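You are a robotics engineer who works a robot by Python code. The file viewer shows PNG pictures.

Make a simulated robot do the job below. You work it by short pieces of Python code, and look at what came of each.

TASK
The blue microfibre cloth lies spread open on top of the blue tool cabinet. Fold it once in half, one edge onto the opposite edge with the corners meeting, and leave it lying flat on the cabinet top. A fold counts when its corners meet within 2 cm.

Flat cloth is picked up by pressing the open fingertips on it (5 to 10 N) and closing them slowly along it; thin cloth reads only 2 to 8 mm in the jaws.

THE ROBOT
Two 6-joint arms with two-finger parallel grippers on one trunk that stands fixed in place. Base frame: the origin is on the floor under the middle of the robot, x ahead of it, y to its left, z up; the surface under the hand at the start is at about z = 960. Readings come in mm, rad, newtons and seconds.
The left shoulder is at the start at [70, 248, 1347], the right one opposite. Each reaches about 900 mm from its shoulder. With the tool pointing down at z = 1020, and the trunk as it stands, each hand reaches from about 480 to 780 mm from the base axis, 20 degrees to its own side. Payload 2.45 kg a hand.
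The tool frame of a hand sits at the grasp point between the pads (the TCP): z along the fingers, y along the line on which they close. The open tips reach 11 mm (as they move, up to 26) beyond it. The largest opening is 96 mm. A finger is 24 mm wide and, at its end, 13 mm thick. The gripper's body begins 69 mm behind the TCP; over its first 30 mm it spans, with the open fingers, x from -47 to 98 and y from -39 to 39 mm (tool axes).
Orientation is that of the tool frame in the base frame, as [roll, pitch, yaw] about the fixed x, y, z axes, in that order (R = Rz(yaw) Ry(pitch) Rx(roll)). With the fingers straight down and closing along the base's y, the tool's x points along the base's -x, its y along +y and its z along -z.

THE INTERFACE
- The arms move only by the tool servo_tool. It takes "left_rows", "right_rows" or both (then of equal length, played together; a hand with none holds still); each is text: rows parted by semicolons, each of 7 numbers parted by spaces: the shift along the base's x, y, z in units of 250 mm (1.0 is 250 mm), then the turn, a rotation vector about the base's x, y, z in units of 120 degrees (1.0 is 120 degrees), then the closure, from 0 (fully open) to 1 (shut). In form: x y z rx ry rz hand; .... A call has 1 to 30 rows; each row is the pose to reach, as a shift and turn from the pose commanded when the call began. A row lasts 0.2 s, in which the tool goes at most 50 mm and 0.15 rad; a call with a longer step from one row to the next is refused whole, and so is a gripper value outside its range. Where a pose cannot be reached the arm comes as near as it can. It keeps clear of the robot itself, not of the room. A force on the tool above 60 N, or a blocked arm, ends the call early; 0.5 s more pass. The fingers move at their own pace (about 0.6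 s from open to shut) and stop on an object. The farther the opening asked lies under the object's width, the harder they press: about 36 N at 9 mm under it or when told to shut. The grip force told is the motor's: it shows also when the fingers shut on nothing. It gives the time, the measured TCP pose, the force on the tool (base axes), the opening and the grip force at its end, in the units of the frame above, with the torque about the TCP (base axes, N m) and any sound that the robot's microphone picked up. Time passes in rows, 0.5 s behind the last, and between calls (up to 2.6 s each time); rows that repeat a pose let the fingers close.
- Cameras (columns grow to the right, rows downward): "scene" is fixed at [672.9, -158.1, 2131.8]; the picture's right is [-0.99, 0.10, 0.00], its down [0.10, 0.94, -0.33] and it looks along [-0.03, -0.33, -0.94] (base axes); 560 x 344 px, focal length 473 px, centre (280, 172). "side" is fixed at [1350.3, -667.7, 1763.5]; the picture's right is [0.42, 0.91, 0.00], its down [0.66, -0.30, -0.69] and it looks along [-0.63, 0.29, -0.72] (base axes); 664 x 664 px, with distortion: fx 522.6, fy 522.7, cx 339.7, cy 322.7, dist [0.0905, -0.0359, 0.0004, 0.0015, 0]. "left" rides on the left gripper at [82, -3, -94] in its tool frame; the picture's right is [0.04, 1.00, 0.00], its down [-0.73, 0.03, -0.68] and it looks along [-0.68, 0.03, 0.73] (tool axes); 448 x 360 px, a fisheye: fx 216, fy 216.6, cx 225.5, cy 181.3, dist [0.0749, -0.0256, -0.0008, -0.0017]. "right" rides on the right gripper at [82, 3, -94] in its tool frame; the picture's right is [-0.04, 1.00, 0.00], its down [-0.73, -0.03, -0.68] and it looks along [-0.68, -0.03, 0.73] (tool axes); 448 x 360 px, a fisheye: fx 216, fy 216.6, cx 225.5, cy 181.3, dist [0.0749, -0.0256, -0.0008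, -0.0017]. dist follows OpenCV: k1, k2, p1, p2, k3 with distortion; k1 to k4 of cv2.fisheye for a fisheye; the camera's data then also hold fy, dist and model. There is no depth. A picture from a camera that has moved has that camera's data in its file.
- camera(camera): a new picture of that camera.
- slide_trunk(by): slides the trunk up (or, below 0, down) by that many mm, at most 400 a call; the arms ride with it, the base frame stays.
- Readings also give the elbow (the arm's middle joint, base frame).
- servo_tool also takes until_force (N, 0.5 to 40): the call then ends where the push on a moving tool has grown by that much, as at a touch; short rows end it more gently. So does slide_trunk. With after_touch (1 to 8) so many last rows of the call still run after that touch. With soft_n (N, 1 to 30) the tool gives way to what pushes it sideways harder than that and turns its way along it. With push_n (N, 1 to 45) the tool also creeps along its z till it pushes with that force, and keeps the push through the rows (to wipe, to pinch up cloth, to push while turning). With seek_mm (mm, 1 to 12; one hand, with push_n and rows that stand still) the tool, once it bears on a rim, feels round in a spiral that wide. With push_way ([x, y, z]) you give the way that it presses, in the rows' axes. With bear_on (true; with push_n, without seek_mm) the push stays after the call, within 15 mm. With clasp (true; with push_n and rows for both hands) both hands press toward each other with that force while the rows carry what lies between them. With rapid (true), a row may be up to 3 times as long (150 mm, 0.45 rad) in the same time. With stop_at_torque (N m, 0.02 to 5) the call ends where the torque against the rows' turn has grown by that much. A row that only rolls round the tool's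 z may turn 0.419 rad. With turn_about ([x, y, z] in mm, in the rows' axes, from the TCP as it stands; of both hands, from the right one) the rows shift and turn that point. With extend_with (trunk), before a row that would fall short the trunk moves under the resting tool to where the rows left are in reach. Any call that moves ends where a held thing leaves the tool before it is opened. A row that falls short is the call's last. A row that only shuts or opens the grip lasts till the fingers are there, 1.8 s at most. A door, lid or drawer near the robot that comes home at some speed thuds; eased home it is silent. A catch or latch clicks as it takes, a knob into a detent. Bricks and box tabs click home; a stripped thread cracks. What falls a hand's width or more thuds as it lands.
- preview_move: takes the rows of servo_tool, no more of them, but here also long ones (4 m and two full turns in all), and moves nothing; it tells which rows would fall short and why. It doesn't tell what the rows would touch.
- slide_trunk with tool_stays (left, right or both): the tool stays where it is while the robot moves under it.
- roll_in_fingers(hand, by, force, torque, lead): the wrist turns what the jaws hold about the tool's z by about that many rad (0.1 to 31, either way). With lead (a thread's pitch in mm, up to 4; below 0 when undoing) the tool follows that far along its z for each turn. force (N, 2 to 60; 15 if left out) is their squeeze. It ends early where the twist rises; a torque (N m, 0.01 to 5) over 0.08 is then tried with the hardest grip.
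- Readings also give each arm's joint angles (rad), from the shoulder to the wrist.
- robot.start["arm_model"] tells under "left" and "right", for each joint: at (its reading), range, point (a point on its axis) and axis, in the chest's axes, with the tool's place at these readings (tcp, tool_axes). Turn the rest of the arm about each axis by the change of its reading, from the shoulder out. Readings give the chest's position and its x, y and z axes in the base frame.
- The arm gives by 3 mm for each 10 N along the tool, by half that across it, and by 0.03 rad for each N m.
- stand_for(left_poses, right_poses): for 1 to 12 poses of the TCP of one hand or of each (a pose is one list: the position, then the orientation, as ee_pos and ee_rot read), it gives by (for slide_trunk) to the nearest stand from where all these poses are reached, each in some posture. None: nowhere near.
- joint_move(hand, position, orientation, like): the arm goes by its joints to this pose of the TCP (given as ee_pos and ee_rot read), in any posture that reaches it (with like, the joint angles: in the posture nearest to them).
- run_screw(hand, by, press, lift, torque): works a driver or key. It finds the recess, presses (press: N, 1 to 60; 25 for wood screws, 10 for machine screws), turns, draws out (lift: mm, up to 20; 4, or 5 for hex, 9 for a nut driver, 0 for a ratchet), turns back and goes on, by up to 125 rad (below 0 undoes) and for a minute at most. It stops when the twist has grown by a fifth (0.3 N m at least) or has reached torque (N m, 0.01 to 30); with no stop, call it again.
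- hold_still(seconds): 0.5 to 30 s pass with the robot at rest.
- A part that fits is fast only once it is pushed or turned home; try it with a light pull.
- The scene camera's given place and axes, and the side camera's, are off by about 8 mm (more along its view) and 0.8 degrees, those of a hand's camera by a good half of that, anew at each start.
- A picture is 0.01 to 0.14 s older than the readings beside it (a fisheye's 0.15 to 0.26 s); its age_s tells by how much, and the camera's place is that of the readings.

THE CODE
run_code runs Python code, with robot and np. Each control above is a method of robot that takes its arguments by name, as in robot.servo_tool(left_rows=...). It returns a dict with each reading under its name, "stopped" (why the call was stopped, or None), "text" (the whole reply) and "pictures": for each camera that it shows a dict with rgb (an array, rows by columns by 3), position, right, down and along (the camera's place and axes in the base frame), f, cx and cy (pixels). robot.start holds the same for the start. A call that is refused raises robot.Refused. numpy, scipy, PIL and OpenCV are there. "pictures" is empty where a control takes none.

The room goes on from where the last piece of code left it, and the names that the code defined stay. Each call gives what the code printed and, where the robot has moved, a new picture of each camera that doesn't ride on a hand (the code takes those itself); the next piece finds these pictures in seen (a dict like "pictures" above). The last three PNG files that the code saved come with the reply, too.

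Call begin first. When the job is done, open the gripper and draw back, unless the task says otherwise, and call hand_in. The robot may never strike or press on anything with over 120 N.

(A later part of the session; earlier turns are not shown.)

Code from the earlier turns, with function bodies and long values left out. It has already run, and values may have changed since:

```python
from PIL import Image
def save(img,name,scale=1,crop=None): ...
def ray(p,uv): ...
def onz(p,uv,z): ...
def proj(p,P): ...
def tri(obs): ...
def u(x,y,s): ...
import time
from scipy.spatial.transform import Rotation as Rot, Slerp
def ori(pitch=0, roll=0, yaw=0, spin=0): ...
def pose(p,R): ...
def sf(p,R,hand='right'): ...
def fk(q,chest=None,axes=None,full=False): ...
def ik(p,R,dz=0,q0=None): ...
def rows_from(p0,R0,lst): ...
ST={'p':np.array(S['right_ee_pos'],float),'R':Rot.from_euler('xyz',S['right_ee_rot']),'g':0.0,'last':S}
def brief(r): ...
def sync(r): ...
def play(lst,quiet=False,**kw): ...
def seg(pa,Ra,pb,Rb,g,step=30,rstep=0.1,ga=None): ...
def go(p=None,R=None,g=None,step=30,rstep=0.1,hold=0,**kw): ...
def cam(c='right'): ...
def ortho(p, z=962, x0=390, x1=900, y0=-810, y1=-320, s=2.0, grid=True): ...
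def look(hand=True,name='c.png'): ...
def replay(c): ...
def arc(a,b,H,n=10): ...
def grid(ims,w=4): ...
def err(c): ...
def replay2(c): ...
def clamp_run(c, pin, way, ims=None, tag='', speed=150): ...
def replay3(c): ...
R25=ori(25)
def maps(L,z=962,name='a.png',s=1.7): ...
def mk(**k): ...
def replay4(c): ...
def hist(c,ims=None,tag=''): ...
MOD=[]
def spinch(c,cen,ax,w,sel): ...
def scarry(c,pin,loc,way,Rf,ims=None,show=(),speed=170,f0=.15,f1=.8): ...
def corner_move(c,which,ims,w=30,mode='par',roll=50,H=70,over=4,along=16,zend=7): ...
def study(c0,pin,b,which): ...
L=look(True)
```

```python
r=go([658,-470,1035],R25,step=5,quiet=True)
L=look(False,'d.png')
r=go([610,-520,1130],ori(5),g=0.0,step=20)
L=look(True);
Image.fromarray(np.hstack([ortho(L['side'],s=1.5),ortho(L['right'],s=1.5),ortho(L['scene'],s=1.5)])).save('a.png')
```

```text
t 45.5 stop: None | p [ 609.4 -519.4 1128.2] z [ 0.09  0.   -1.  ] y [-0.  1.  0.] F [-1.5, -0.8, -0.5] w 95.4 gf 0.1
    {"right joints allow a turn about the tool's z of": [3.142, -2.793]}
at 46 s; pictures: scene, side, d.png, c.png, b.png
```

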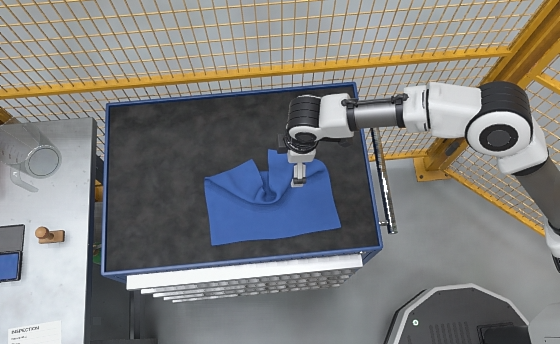

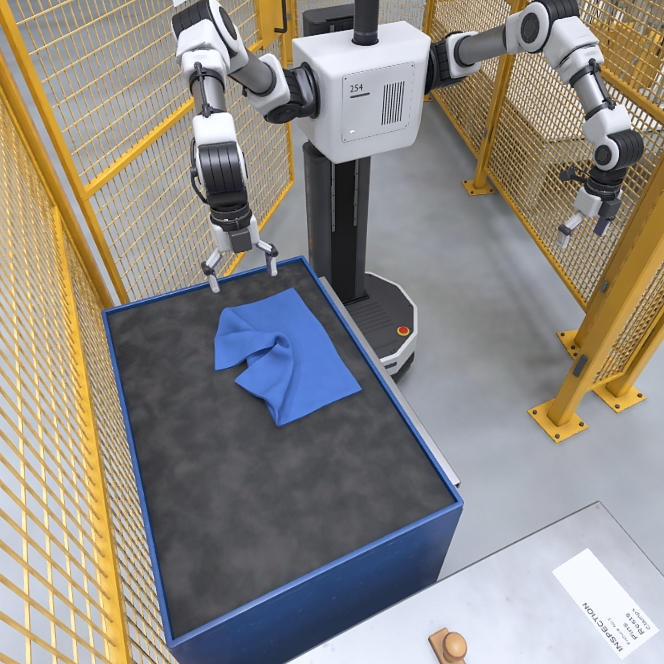

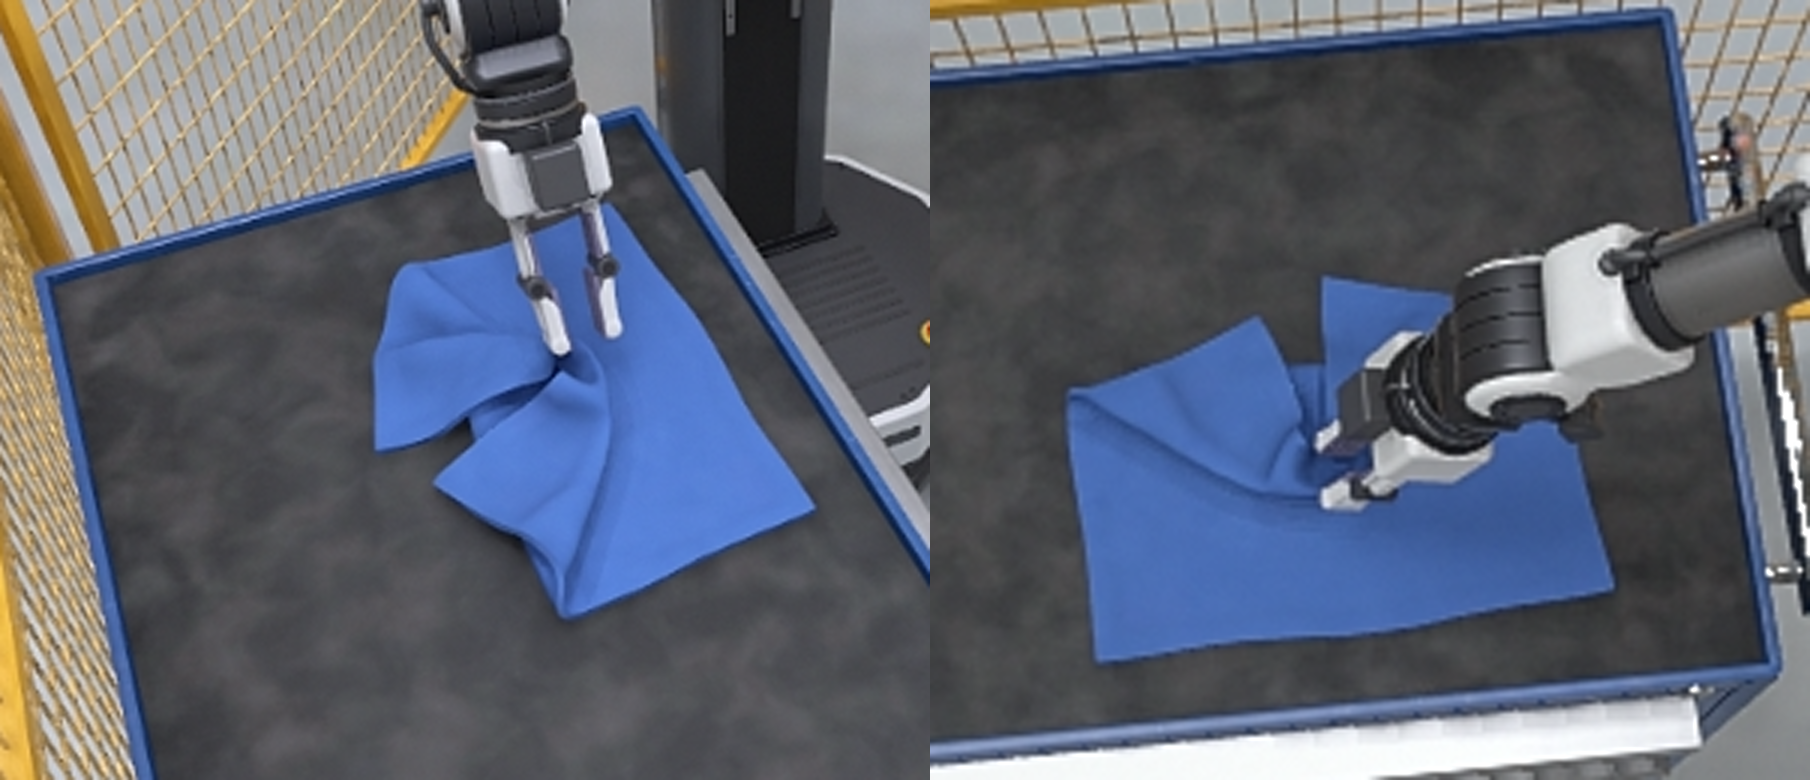

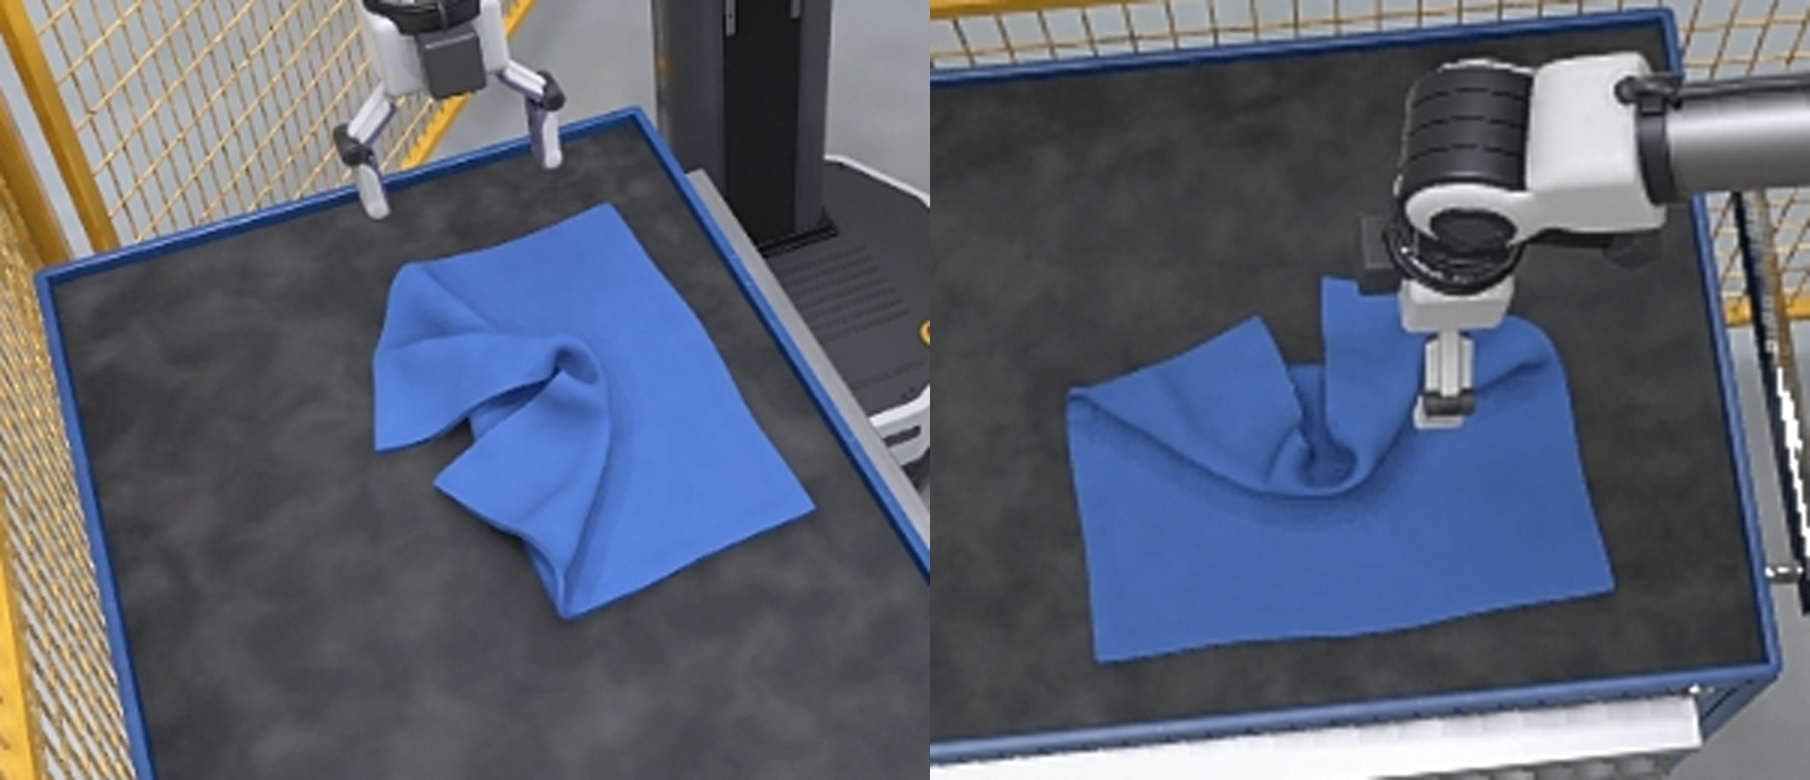

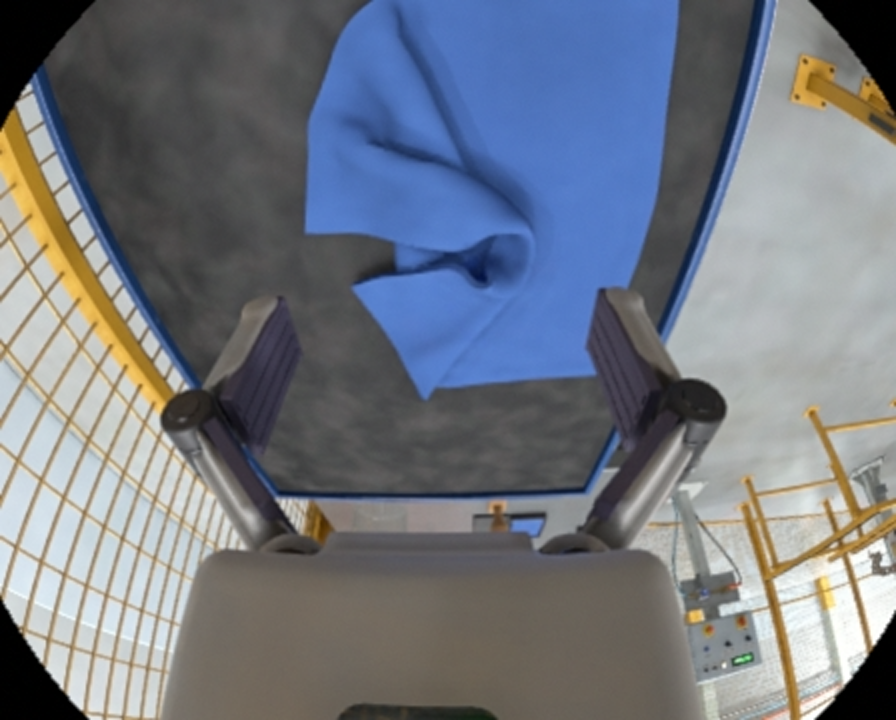

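View /workdir/runs/start0/a.png

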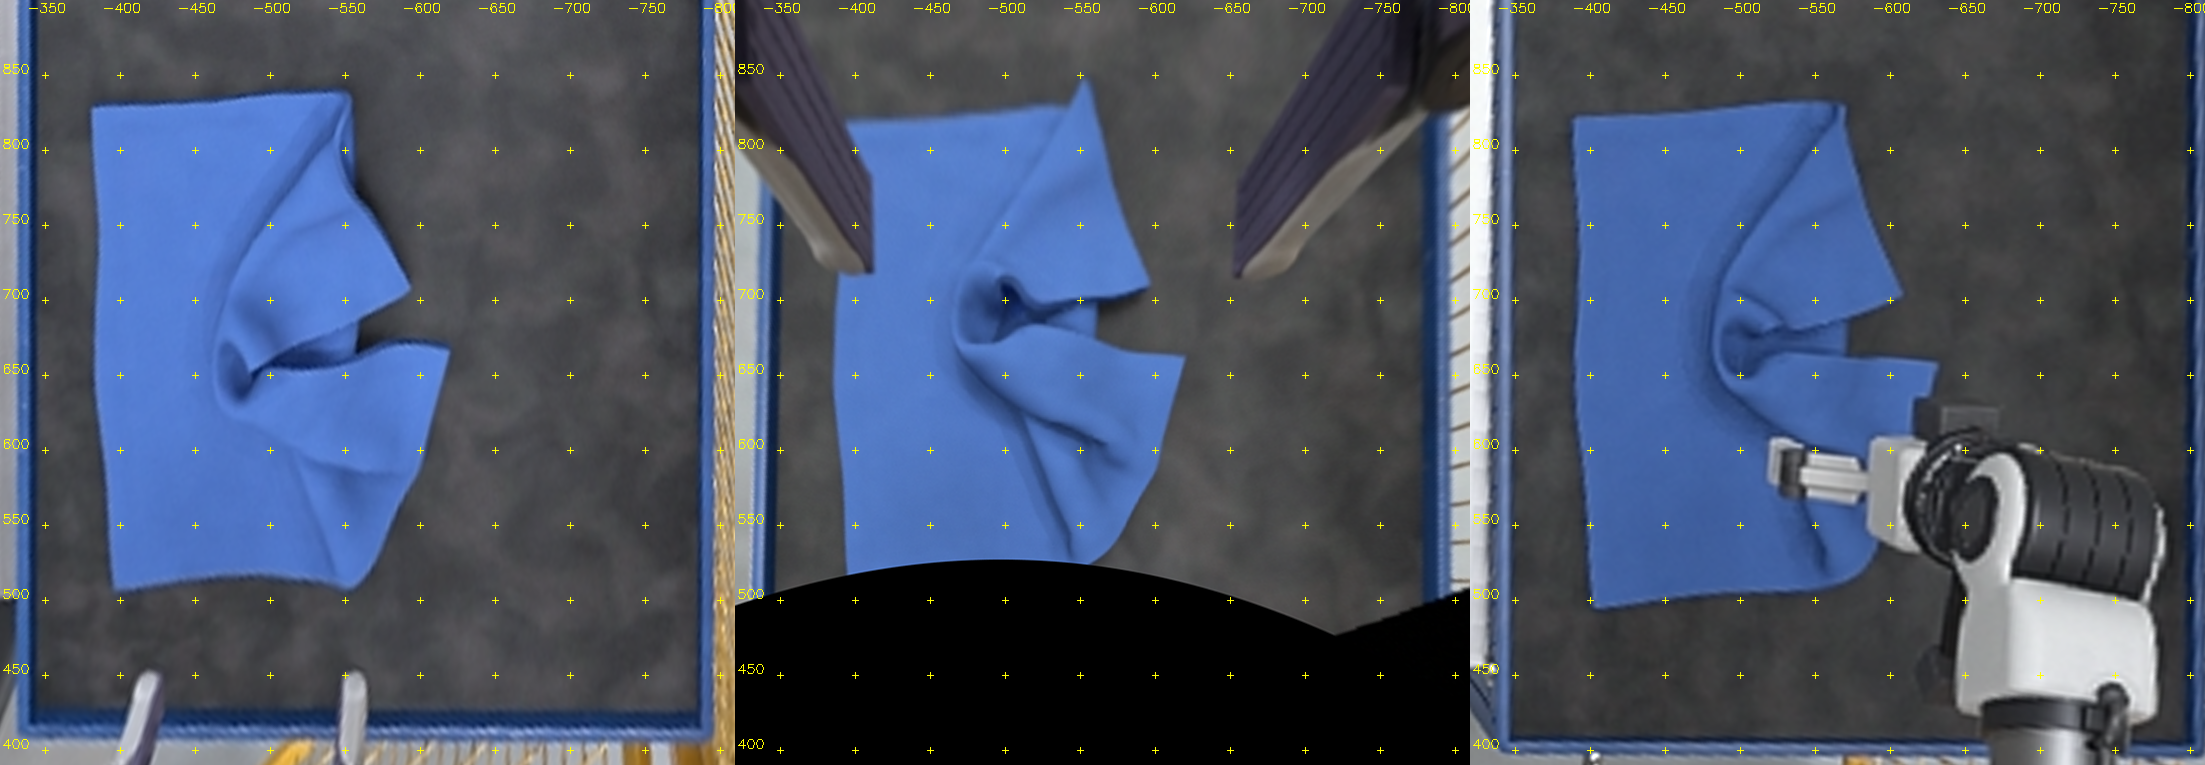

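```python
t=time.time()
c0,pin,b=MOD[0]
cR=c0.copy();cR.mucc=.75
cR.carry(pin,[b+w for w in [[0,80,62],[0,66,93],[-3,100,92],[-4,135,80],[-6,155,58],[-7,180,33],[-7,185,10]]],speed=150);cR.rest(.6)
print(cR.corners().round(),cR.x[cR.ix[13],1].min())
ims=[]
for H,mode,roll in ((60,'diag',50),(110,'diag',50),(80,'perp',70)):
    c=cR.copy();im=[c.draw(sc=.75)]
    corner_move(c,'B',im,mode=mode,H=H,roll=roll,over=0);corner_move(c,'A',im,mode='par',roll=45,H=H,over=0);ims+=im
    print(H,mode,err(c),time.time()-t)
grid(ims,5)
```

```text
[[ 508. -382.   -0.]
 [ 641. -606.    0.]
 [ 832. -381.    0.]
 [ 700. -610.    0.]] -566.5367220627785
60 diag near 69 far 14 zmax 12 27.044212102890015
110 diag near 70 far 11 zmax 30 47.647465229034424
80 perp near 73 far 29 zmax 12 71.02500987052917
at 46 s; pictures: a.png
```

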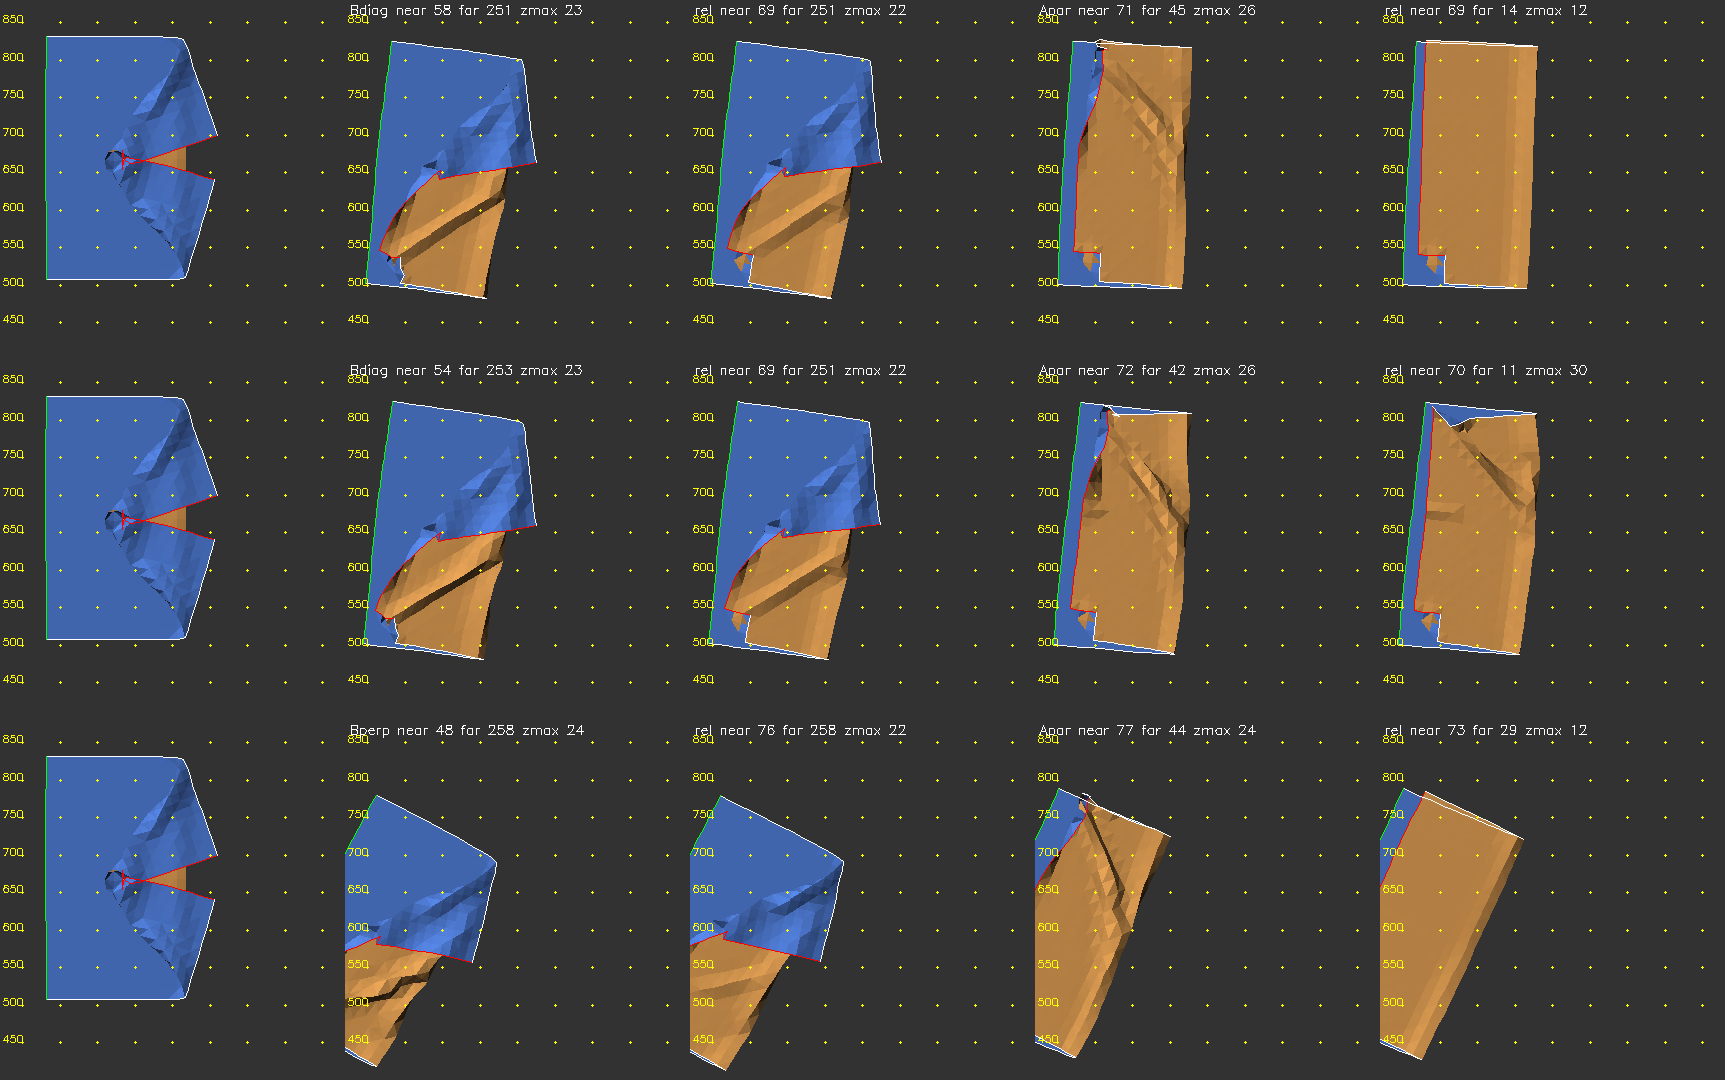

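```python
t=time.time()
c0,pin,b=MOD[0]
cR=c0.copy();cR.mucc=.75
cR.carry(pin,[b+w for w in [[0,80,62],[0,66,93],[-3,100,92],[-4,145,85],[-6,180,62],[-7,200,40],[-7,185,10]]],speed=150);cR.rest(.6)
print(cR.corners().round(),cR.x[cR.ix[13],1].min())
def pmove(c,which,path,over=0):
    i0,di=(1,1) if which=='B' else (c.N-2,-1)
    v=c.ix[i0,-2];T=c.x[c.ix[i0,1]].copy();T[1]+=over;T[2]=7;o=c.x[v].copy()
    if path[0]=='arc': w=arc(o,T,path[1],12)
    else:
        _,r,xin=path;yf=T[1]-150
        w=[o+[0,8,40],[(o[0]+T[0])/2,yf-10,r*.8]]
        for a in (90,70,50,35,20,10):
            rr=r+(150-r)*(90-a)/90
            w.append([T[0]+di*xin*np.sin(np.radians(a)),yf+rr*np.cos(np.radians(a)),rr*np.sin(np.radians(a))])
        w.append(T)
    c.carry(v,w,speed=200);c.rest(.4)
ims=[]
for order,path in (('BA',('arc',60)),('BA',('hi',150,20)),('AB',('hi',125,40))):
    c=cR.copy()
    for wh in order: pmove(c,wh,path);ims.append(c.draw(sc=.8,txt=wh+str(path)+err(c)))
    print(order,path,err(c),c.corners()[[0,2],:2].round().tolist(),time.time()-t)
grid([cR.draw(sc=.8)]+ims[:2]+[cR.draw(sc=.8)]+ims[2:4]+[cR.draw(sc=.8)]+ims[4:],3)
```

```text
[[ 508. -381.   -0.]
 [ 638. -581.    0.]
 [ 832. -380.    0.]
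 [ 696. -586.    0.]] -554.2484449332469
BA ('arc', 60) near 13 far 13 zmax 12 [[508.0, -380.0], [832.0, -380.0]] 23.602137327194214
BA ('hi', 150, 20) near 77 far 28 zmax 24 [[508.0, -380.0], [832.0, -380.0]] 42.57001876831055
AB ('hi', 125, 40) near 13 far 25 zmax 20 [[508.0, -381.0], [832.0, -380.0]] 63.107423305511475
at 46 s; pictures: a.png
```

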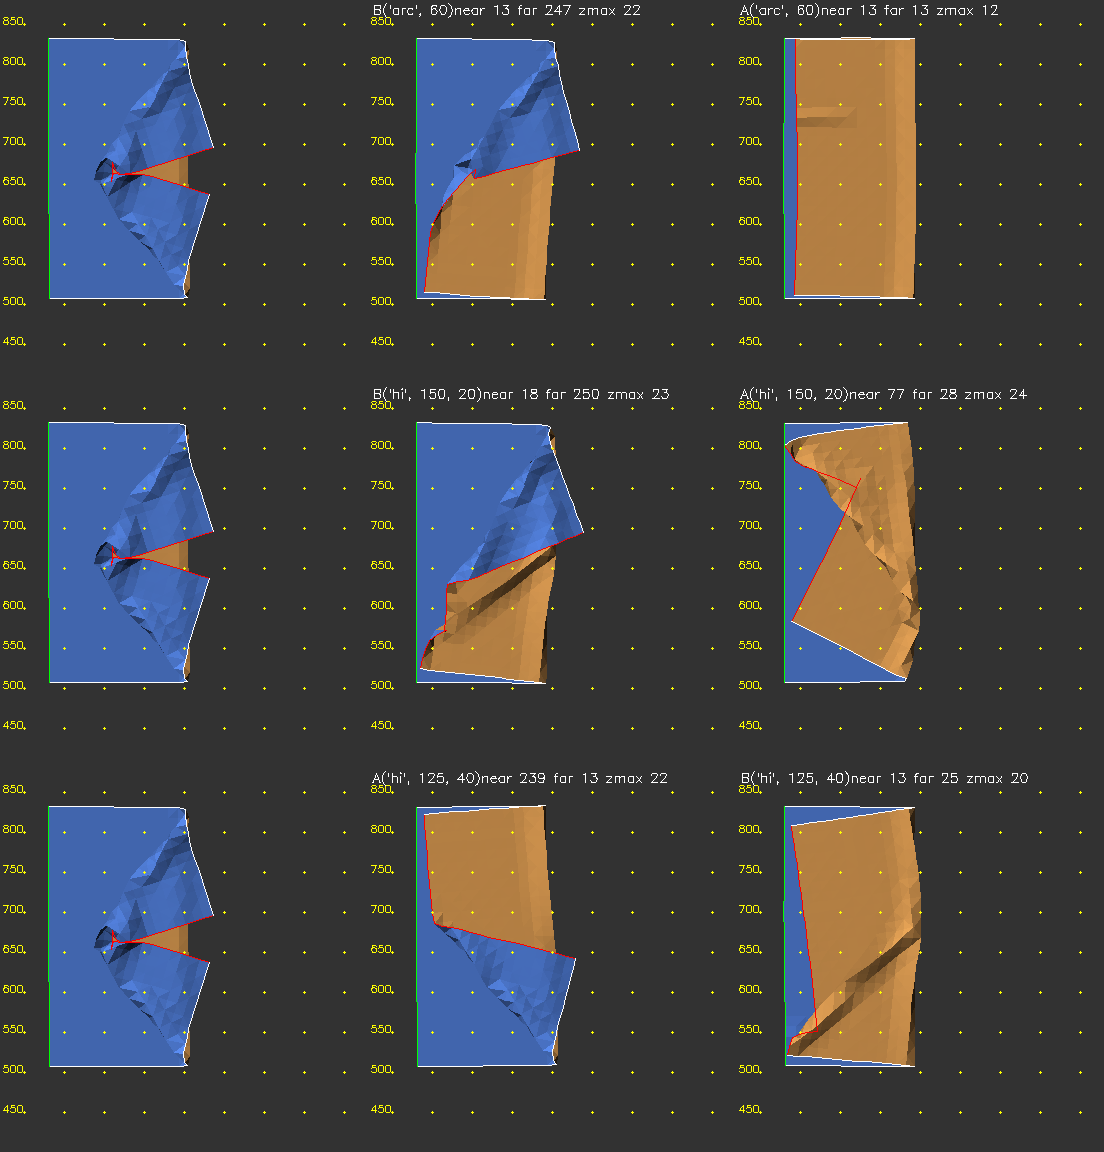

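```python
RB=ori(8,0,37)
print(RB.as_matrix())
print(robot.preview_move(right_rows=rows_from(ST['p'],ST['R'],[([649,-602,1030],RB,.68),([649,-602,987],RB,.68),([590,-510,1050],ori(8,-10,42),1),([530,-412,992],ori(8,-15,45),1)]))['text'])
r=go([640,-598,1060],RB,g=0.68,step=20,quiet=True)
r=go([648,-602,1012],RB,step=10,hold=2);print(r['right_joint angles'])
pr=cam();save(pr['rgb'],'b.png',3)
Image.fromarray(np.hstack([ortho(pr,x0=580,x1=740,y0=-680,y1=-520,s=5),ortho(cam('side'),x0=580,x1=740,y0=-680,y1=-520,s=5)])).save('a.png')
```

```text
[[-0.79 -0.6   0.11]
 [-0.6   0.8   0.08]
 [-0.14 -0.   -0.99]]
every row is in reach
t 49.1 stop: None | p [ 649.  -601.4 1010.1] z [ 0.11  0.08 -0.99] y [-0.6  0.8  0. ] F [0.4, -1.1, -0.3] w 31.0 gf 0.0
    {'left_mean force': [0.2, 0.1, 0.02], 'right_mean force': [0.44, -0.32, -0.33], "right joints allow a turn about the tool's z of": [4.189, -1.745]}
[2.021, 0.63, 0.0, 0.75, -0.14, -1.145, -1.178]
at 49 s; pictures: scene, side, b.png, a.png
```

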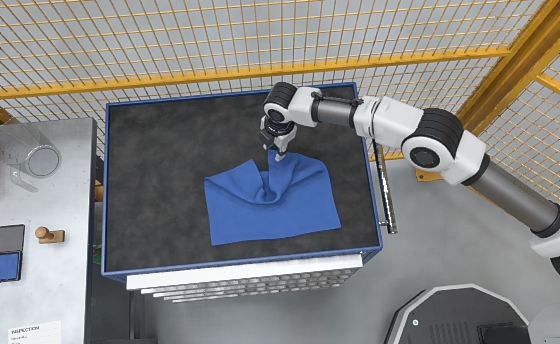

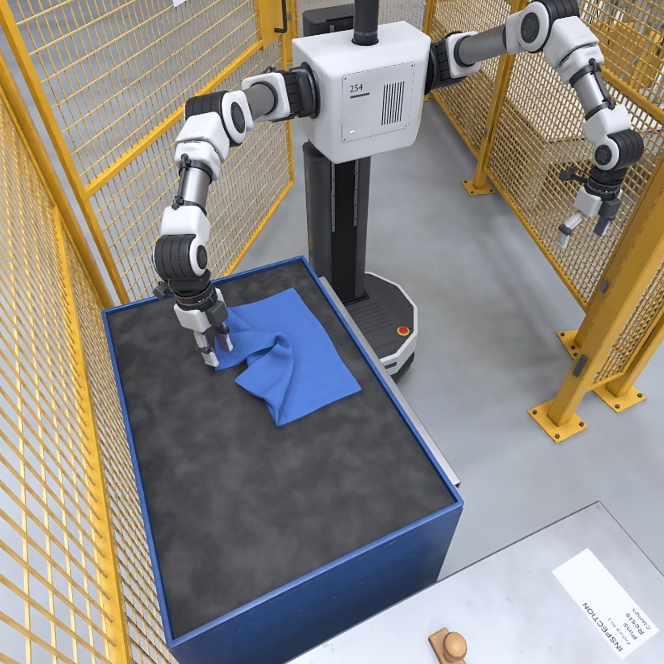

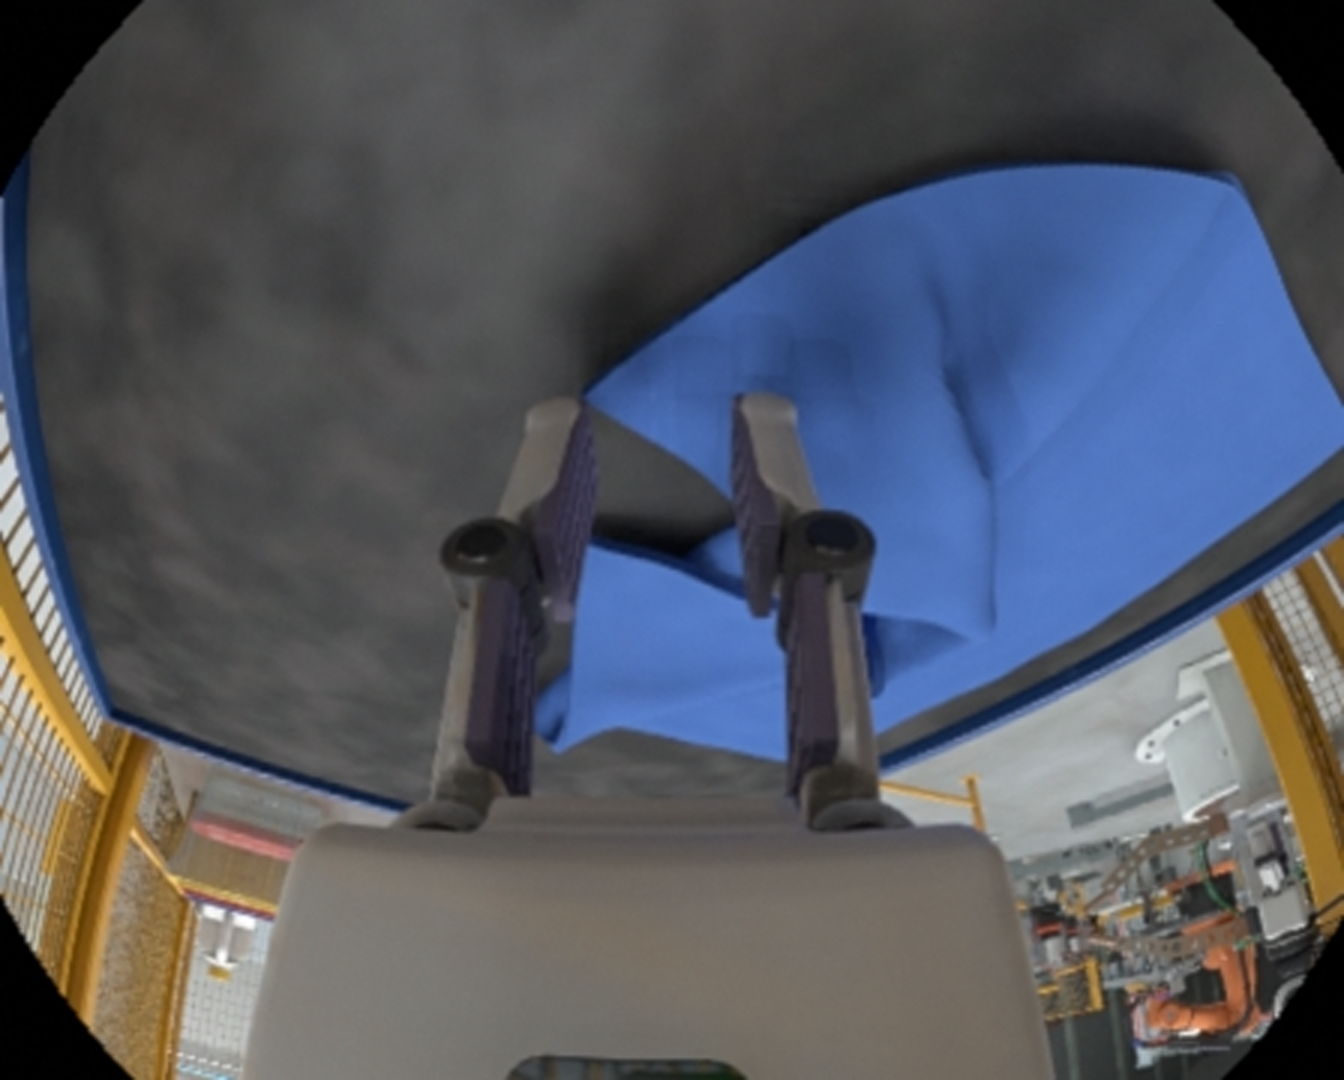

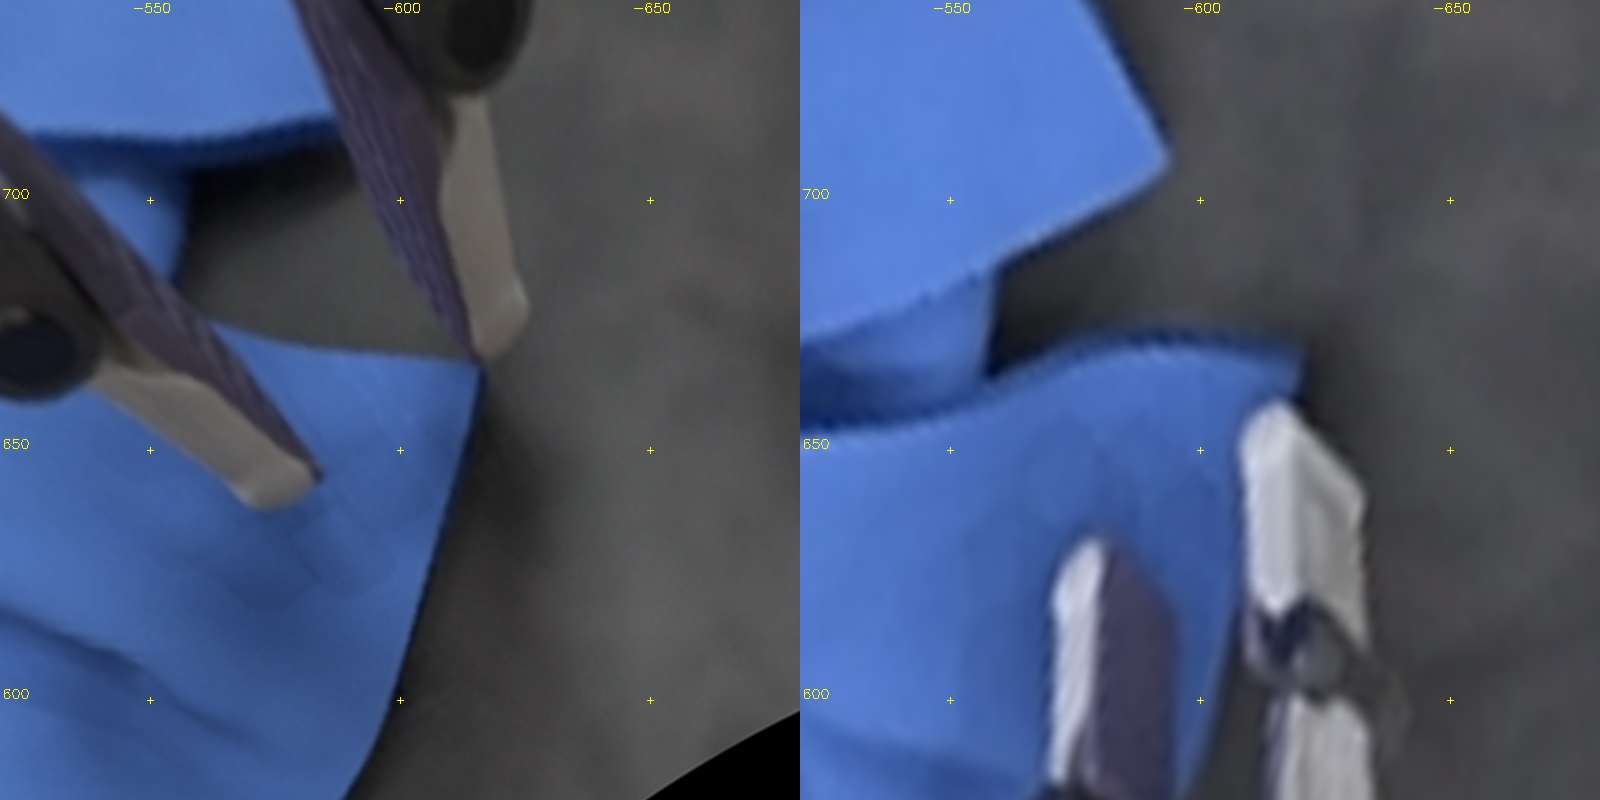

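```python
def toolpts(r,pts):
    return np.array(r['right_ee_pos'])+Rot.from_euler('xyz',r['right_ee_rot']).apply(pts)
rr=robot.camera(camera='right');pr=rr['pictures']['right']
r=ST['last']
for xx in (12,10):
  for zz in (24,26):
    print(xx,zz,(proj(pr,toolpts(r,[[xx,-15.5,zz],[xx,15.5,zz]]))+.5)*3-.5)
print('seen',(581,399),(738,395))
def fixcam(p,rv):
    q=dict(p);M=np.stack([p['right'],p['down'],p['along']],1)@Rot.from_rotvec(rv).as_matrix()
    q['right'],q['down'],q['along']=M.T;return q
save(pr['rgb'],'b.png',8,crop=(160,100,290,200))
```

```text
12 24 [[594.8  409.34]
 [742.38 403.88]]
12 26 [[595.76 404.5 ]
 [741.62 399.08]]
10 24 [[595.9  417.42]
 [742.2  412.07]]
10 26 [[596.83 412.53]
 [741.46 407.22]]
seen (581, 399) (738, 395)
at 49 s; pictures: b.png
```

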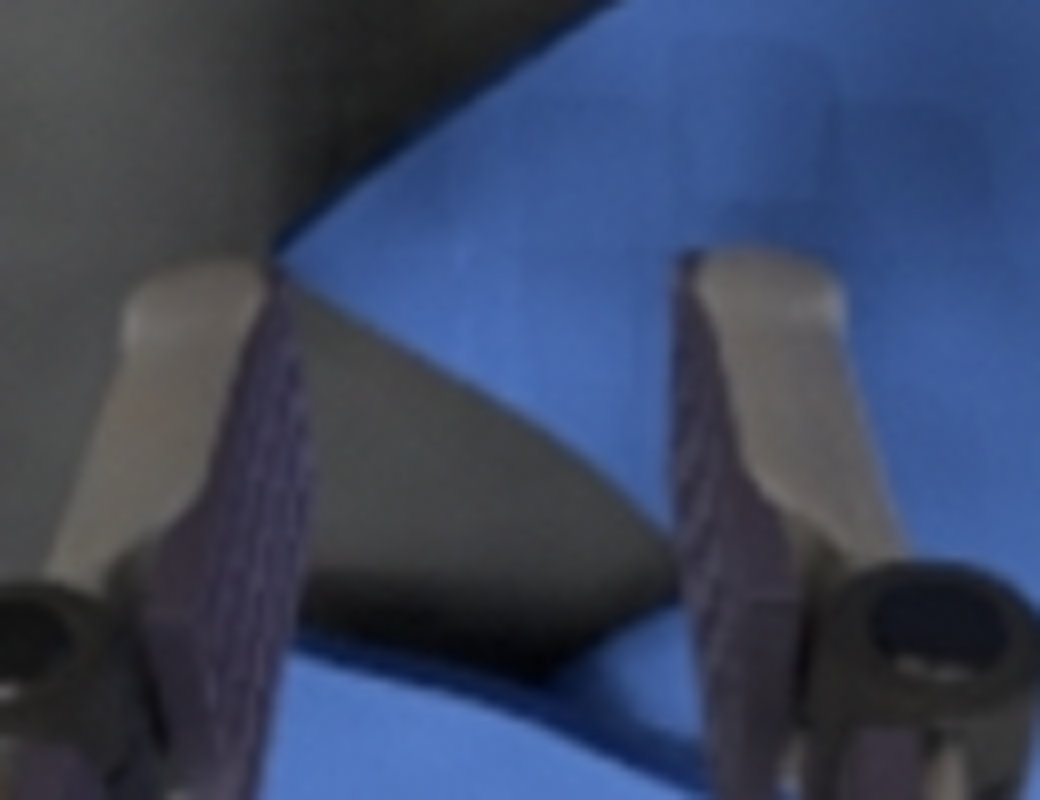

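```python
RB=ori(2,0,37)
r=go([651.5,-596.5,1003],RB,step=10,quiet=True)
r=go([651.5,-596.5,978],RB,step=2,until_force=2.5)
pr=cam();save(pr['rgb'],'b.png',6,crop=(150,80,310,210))
Image.fromarray(ortho(cam('side'),x0=580,x1=740,y0=-680,y1=-520,s=5)).save('a.png')
```

```text
t 52.0 stop: stopped in row 7 (right hand): the force on the tool changed by as much as was asked; the commanded pose now lies on the row's line, as far along as the tool got | p [ 651.6 -597.4  990. ] z [ 0.03  0.02 -1.  ] y [-0.6  0.8  0. ] F [0.2, 0.9, 2.2] w 31.0 gf 0.2
    {"right joints allow a turn about the tool's z of": [4.014, -1.745], 'stopped in row 7 (right hand)': "the force on the tool changed by as much as was asked; the commanded pose now lies on the row's line, as far along as the tool got"}
at 52 s; pictures: scene, side, b.png, a.png
```

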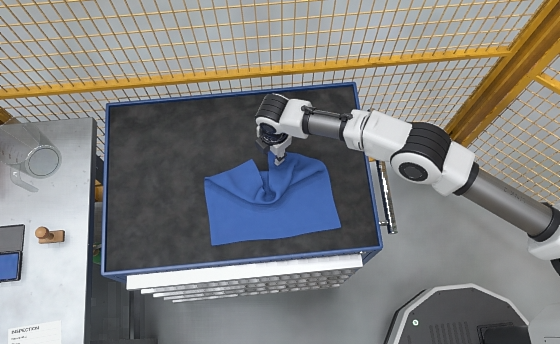

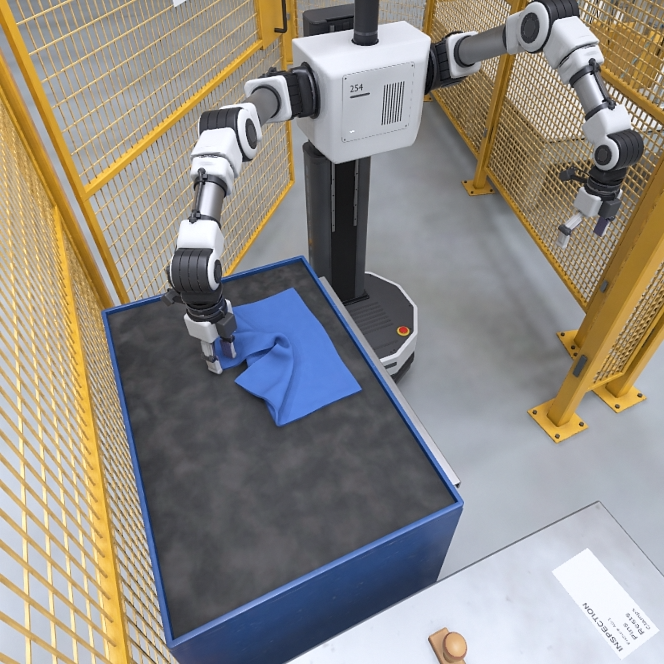

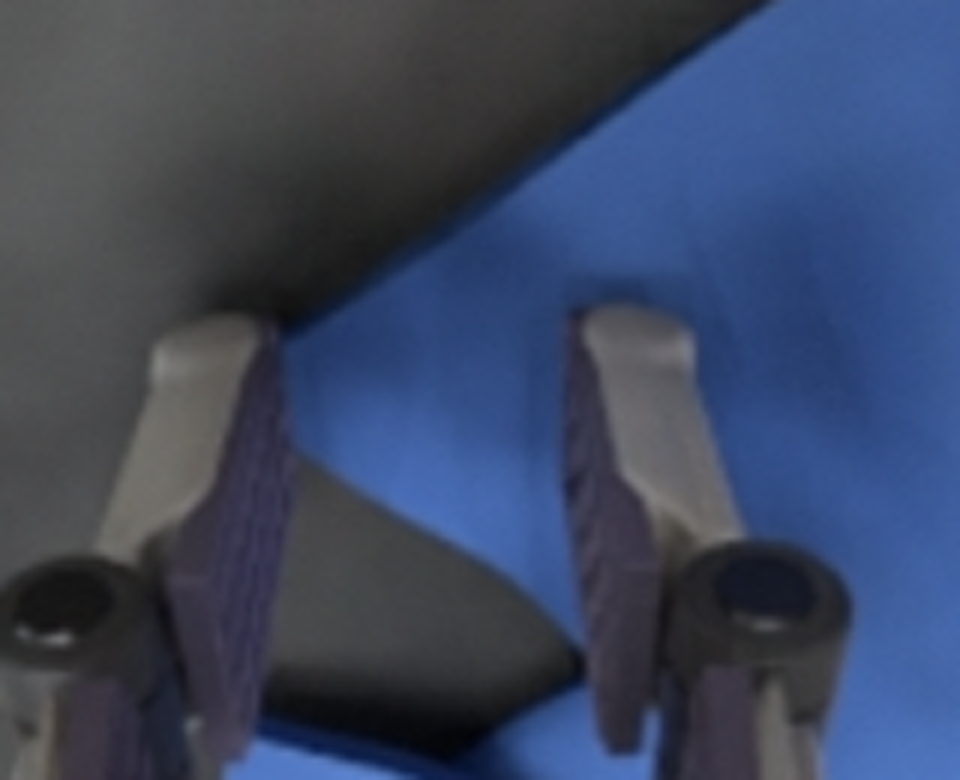

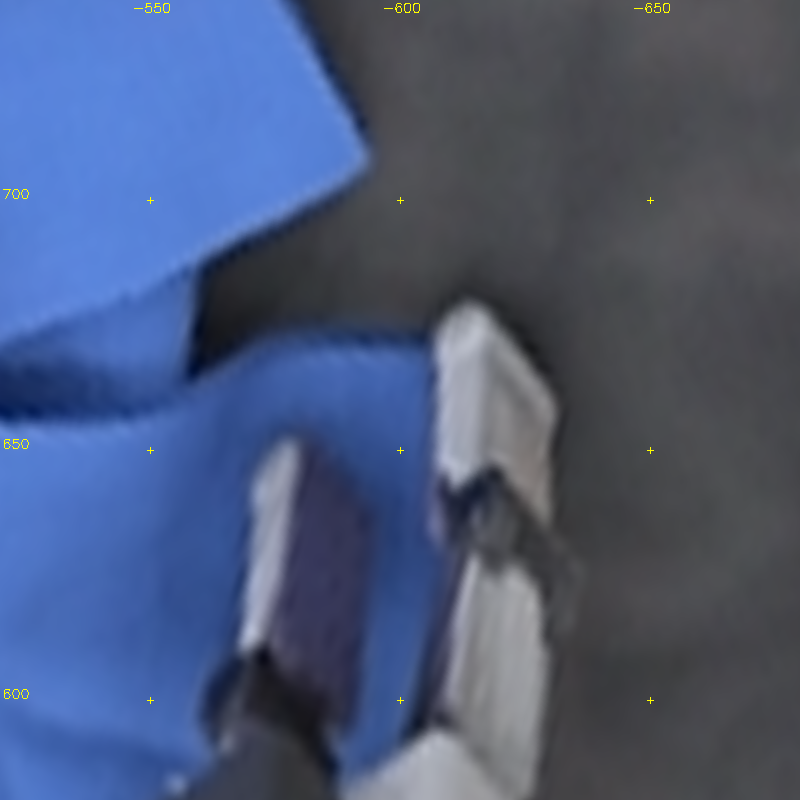

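```python
def pinch(shift=(0,0,0),F=6,n=None):
    p=ST['p'].copy();R=ST['R'];g0=ST['g'];n=n or int((1-g0)/0.037)
    l=[(p,R,g0)]*4
    for k in range(1,n+1):
        e=(p+np.array(shift)*k/n,R,g0+(1-g0)*k/n); l+=[e,e]
    l+=[l[-1]]*3
    return play(l[:30],push_n=F,push_way=[0,0,-1])
r=pinch(shift=np.array([-.6,.8,0])*3)
pr=cam();save(pr['rgb'],'a.png',6,crop=(150,80,310,210))
r=go(ST['p']+[-3,4,25],step=5)
L=look(True);save(L['right']['rgb'],'b.png',3)
```

```text
t 77.0 stop: None | p [ 650.7 -593.9  988.3] z [ 0.03  0.01 -1.  ] y [-0.6   0.8  -0.01] F [1.4, 0.5, 6.2] w 0.1 gf 29.1
    {'left_mean force': [0.02, -0.09, 0.05], 'right_mean force': [0.32, -0.43, 5.58], "right joints allow a turn about the tool's z of": [4.014, -1.745]}
t 78.3 stop: stopped in row 5 (right hand): the held thing left the tool; the commanded pose is now the measured one | p [ 647.8 -592.   997.9] z [ 0.03  0.02 -1.  ] y [-0.6  0.8 -0. ] F [1.1, 1.0, 0.0] w 0.1 gf 29.2
    {"right joints allow a turn about the tool's z of": [4.014, -1.745], 'stopped in row 5 (right hand)': 'the held thing left the tool; the commanded pose is now the measured one'}
at 78 s; pictures: scene, side, a.png, c.png, b.png
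```

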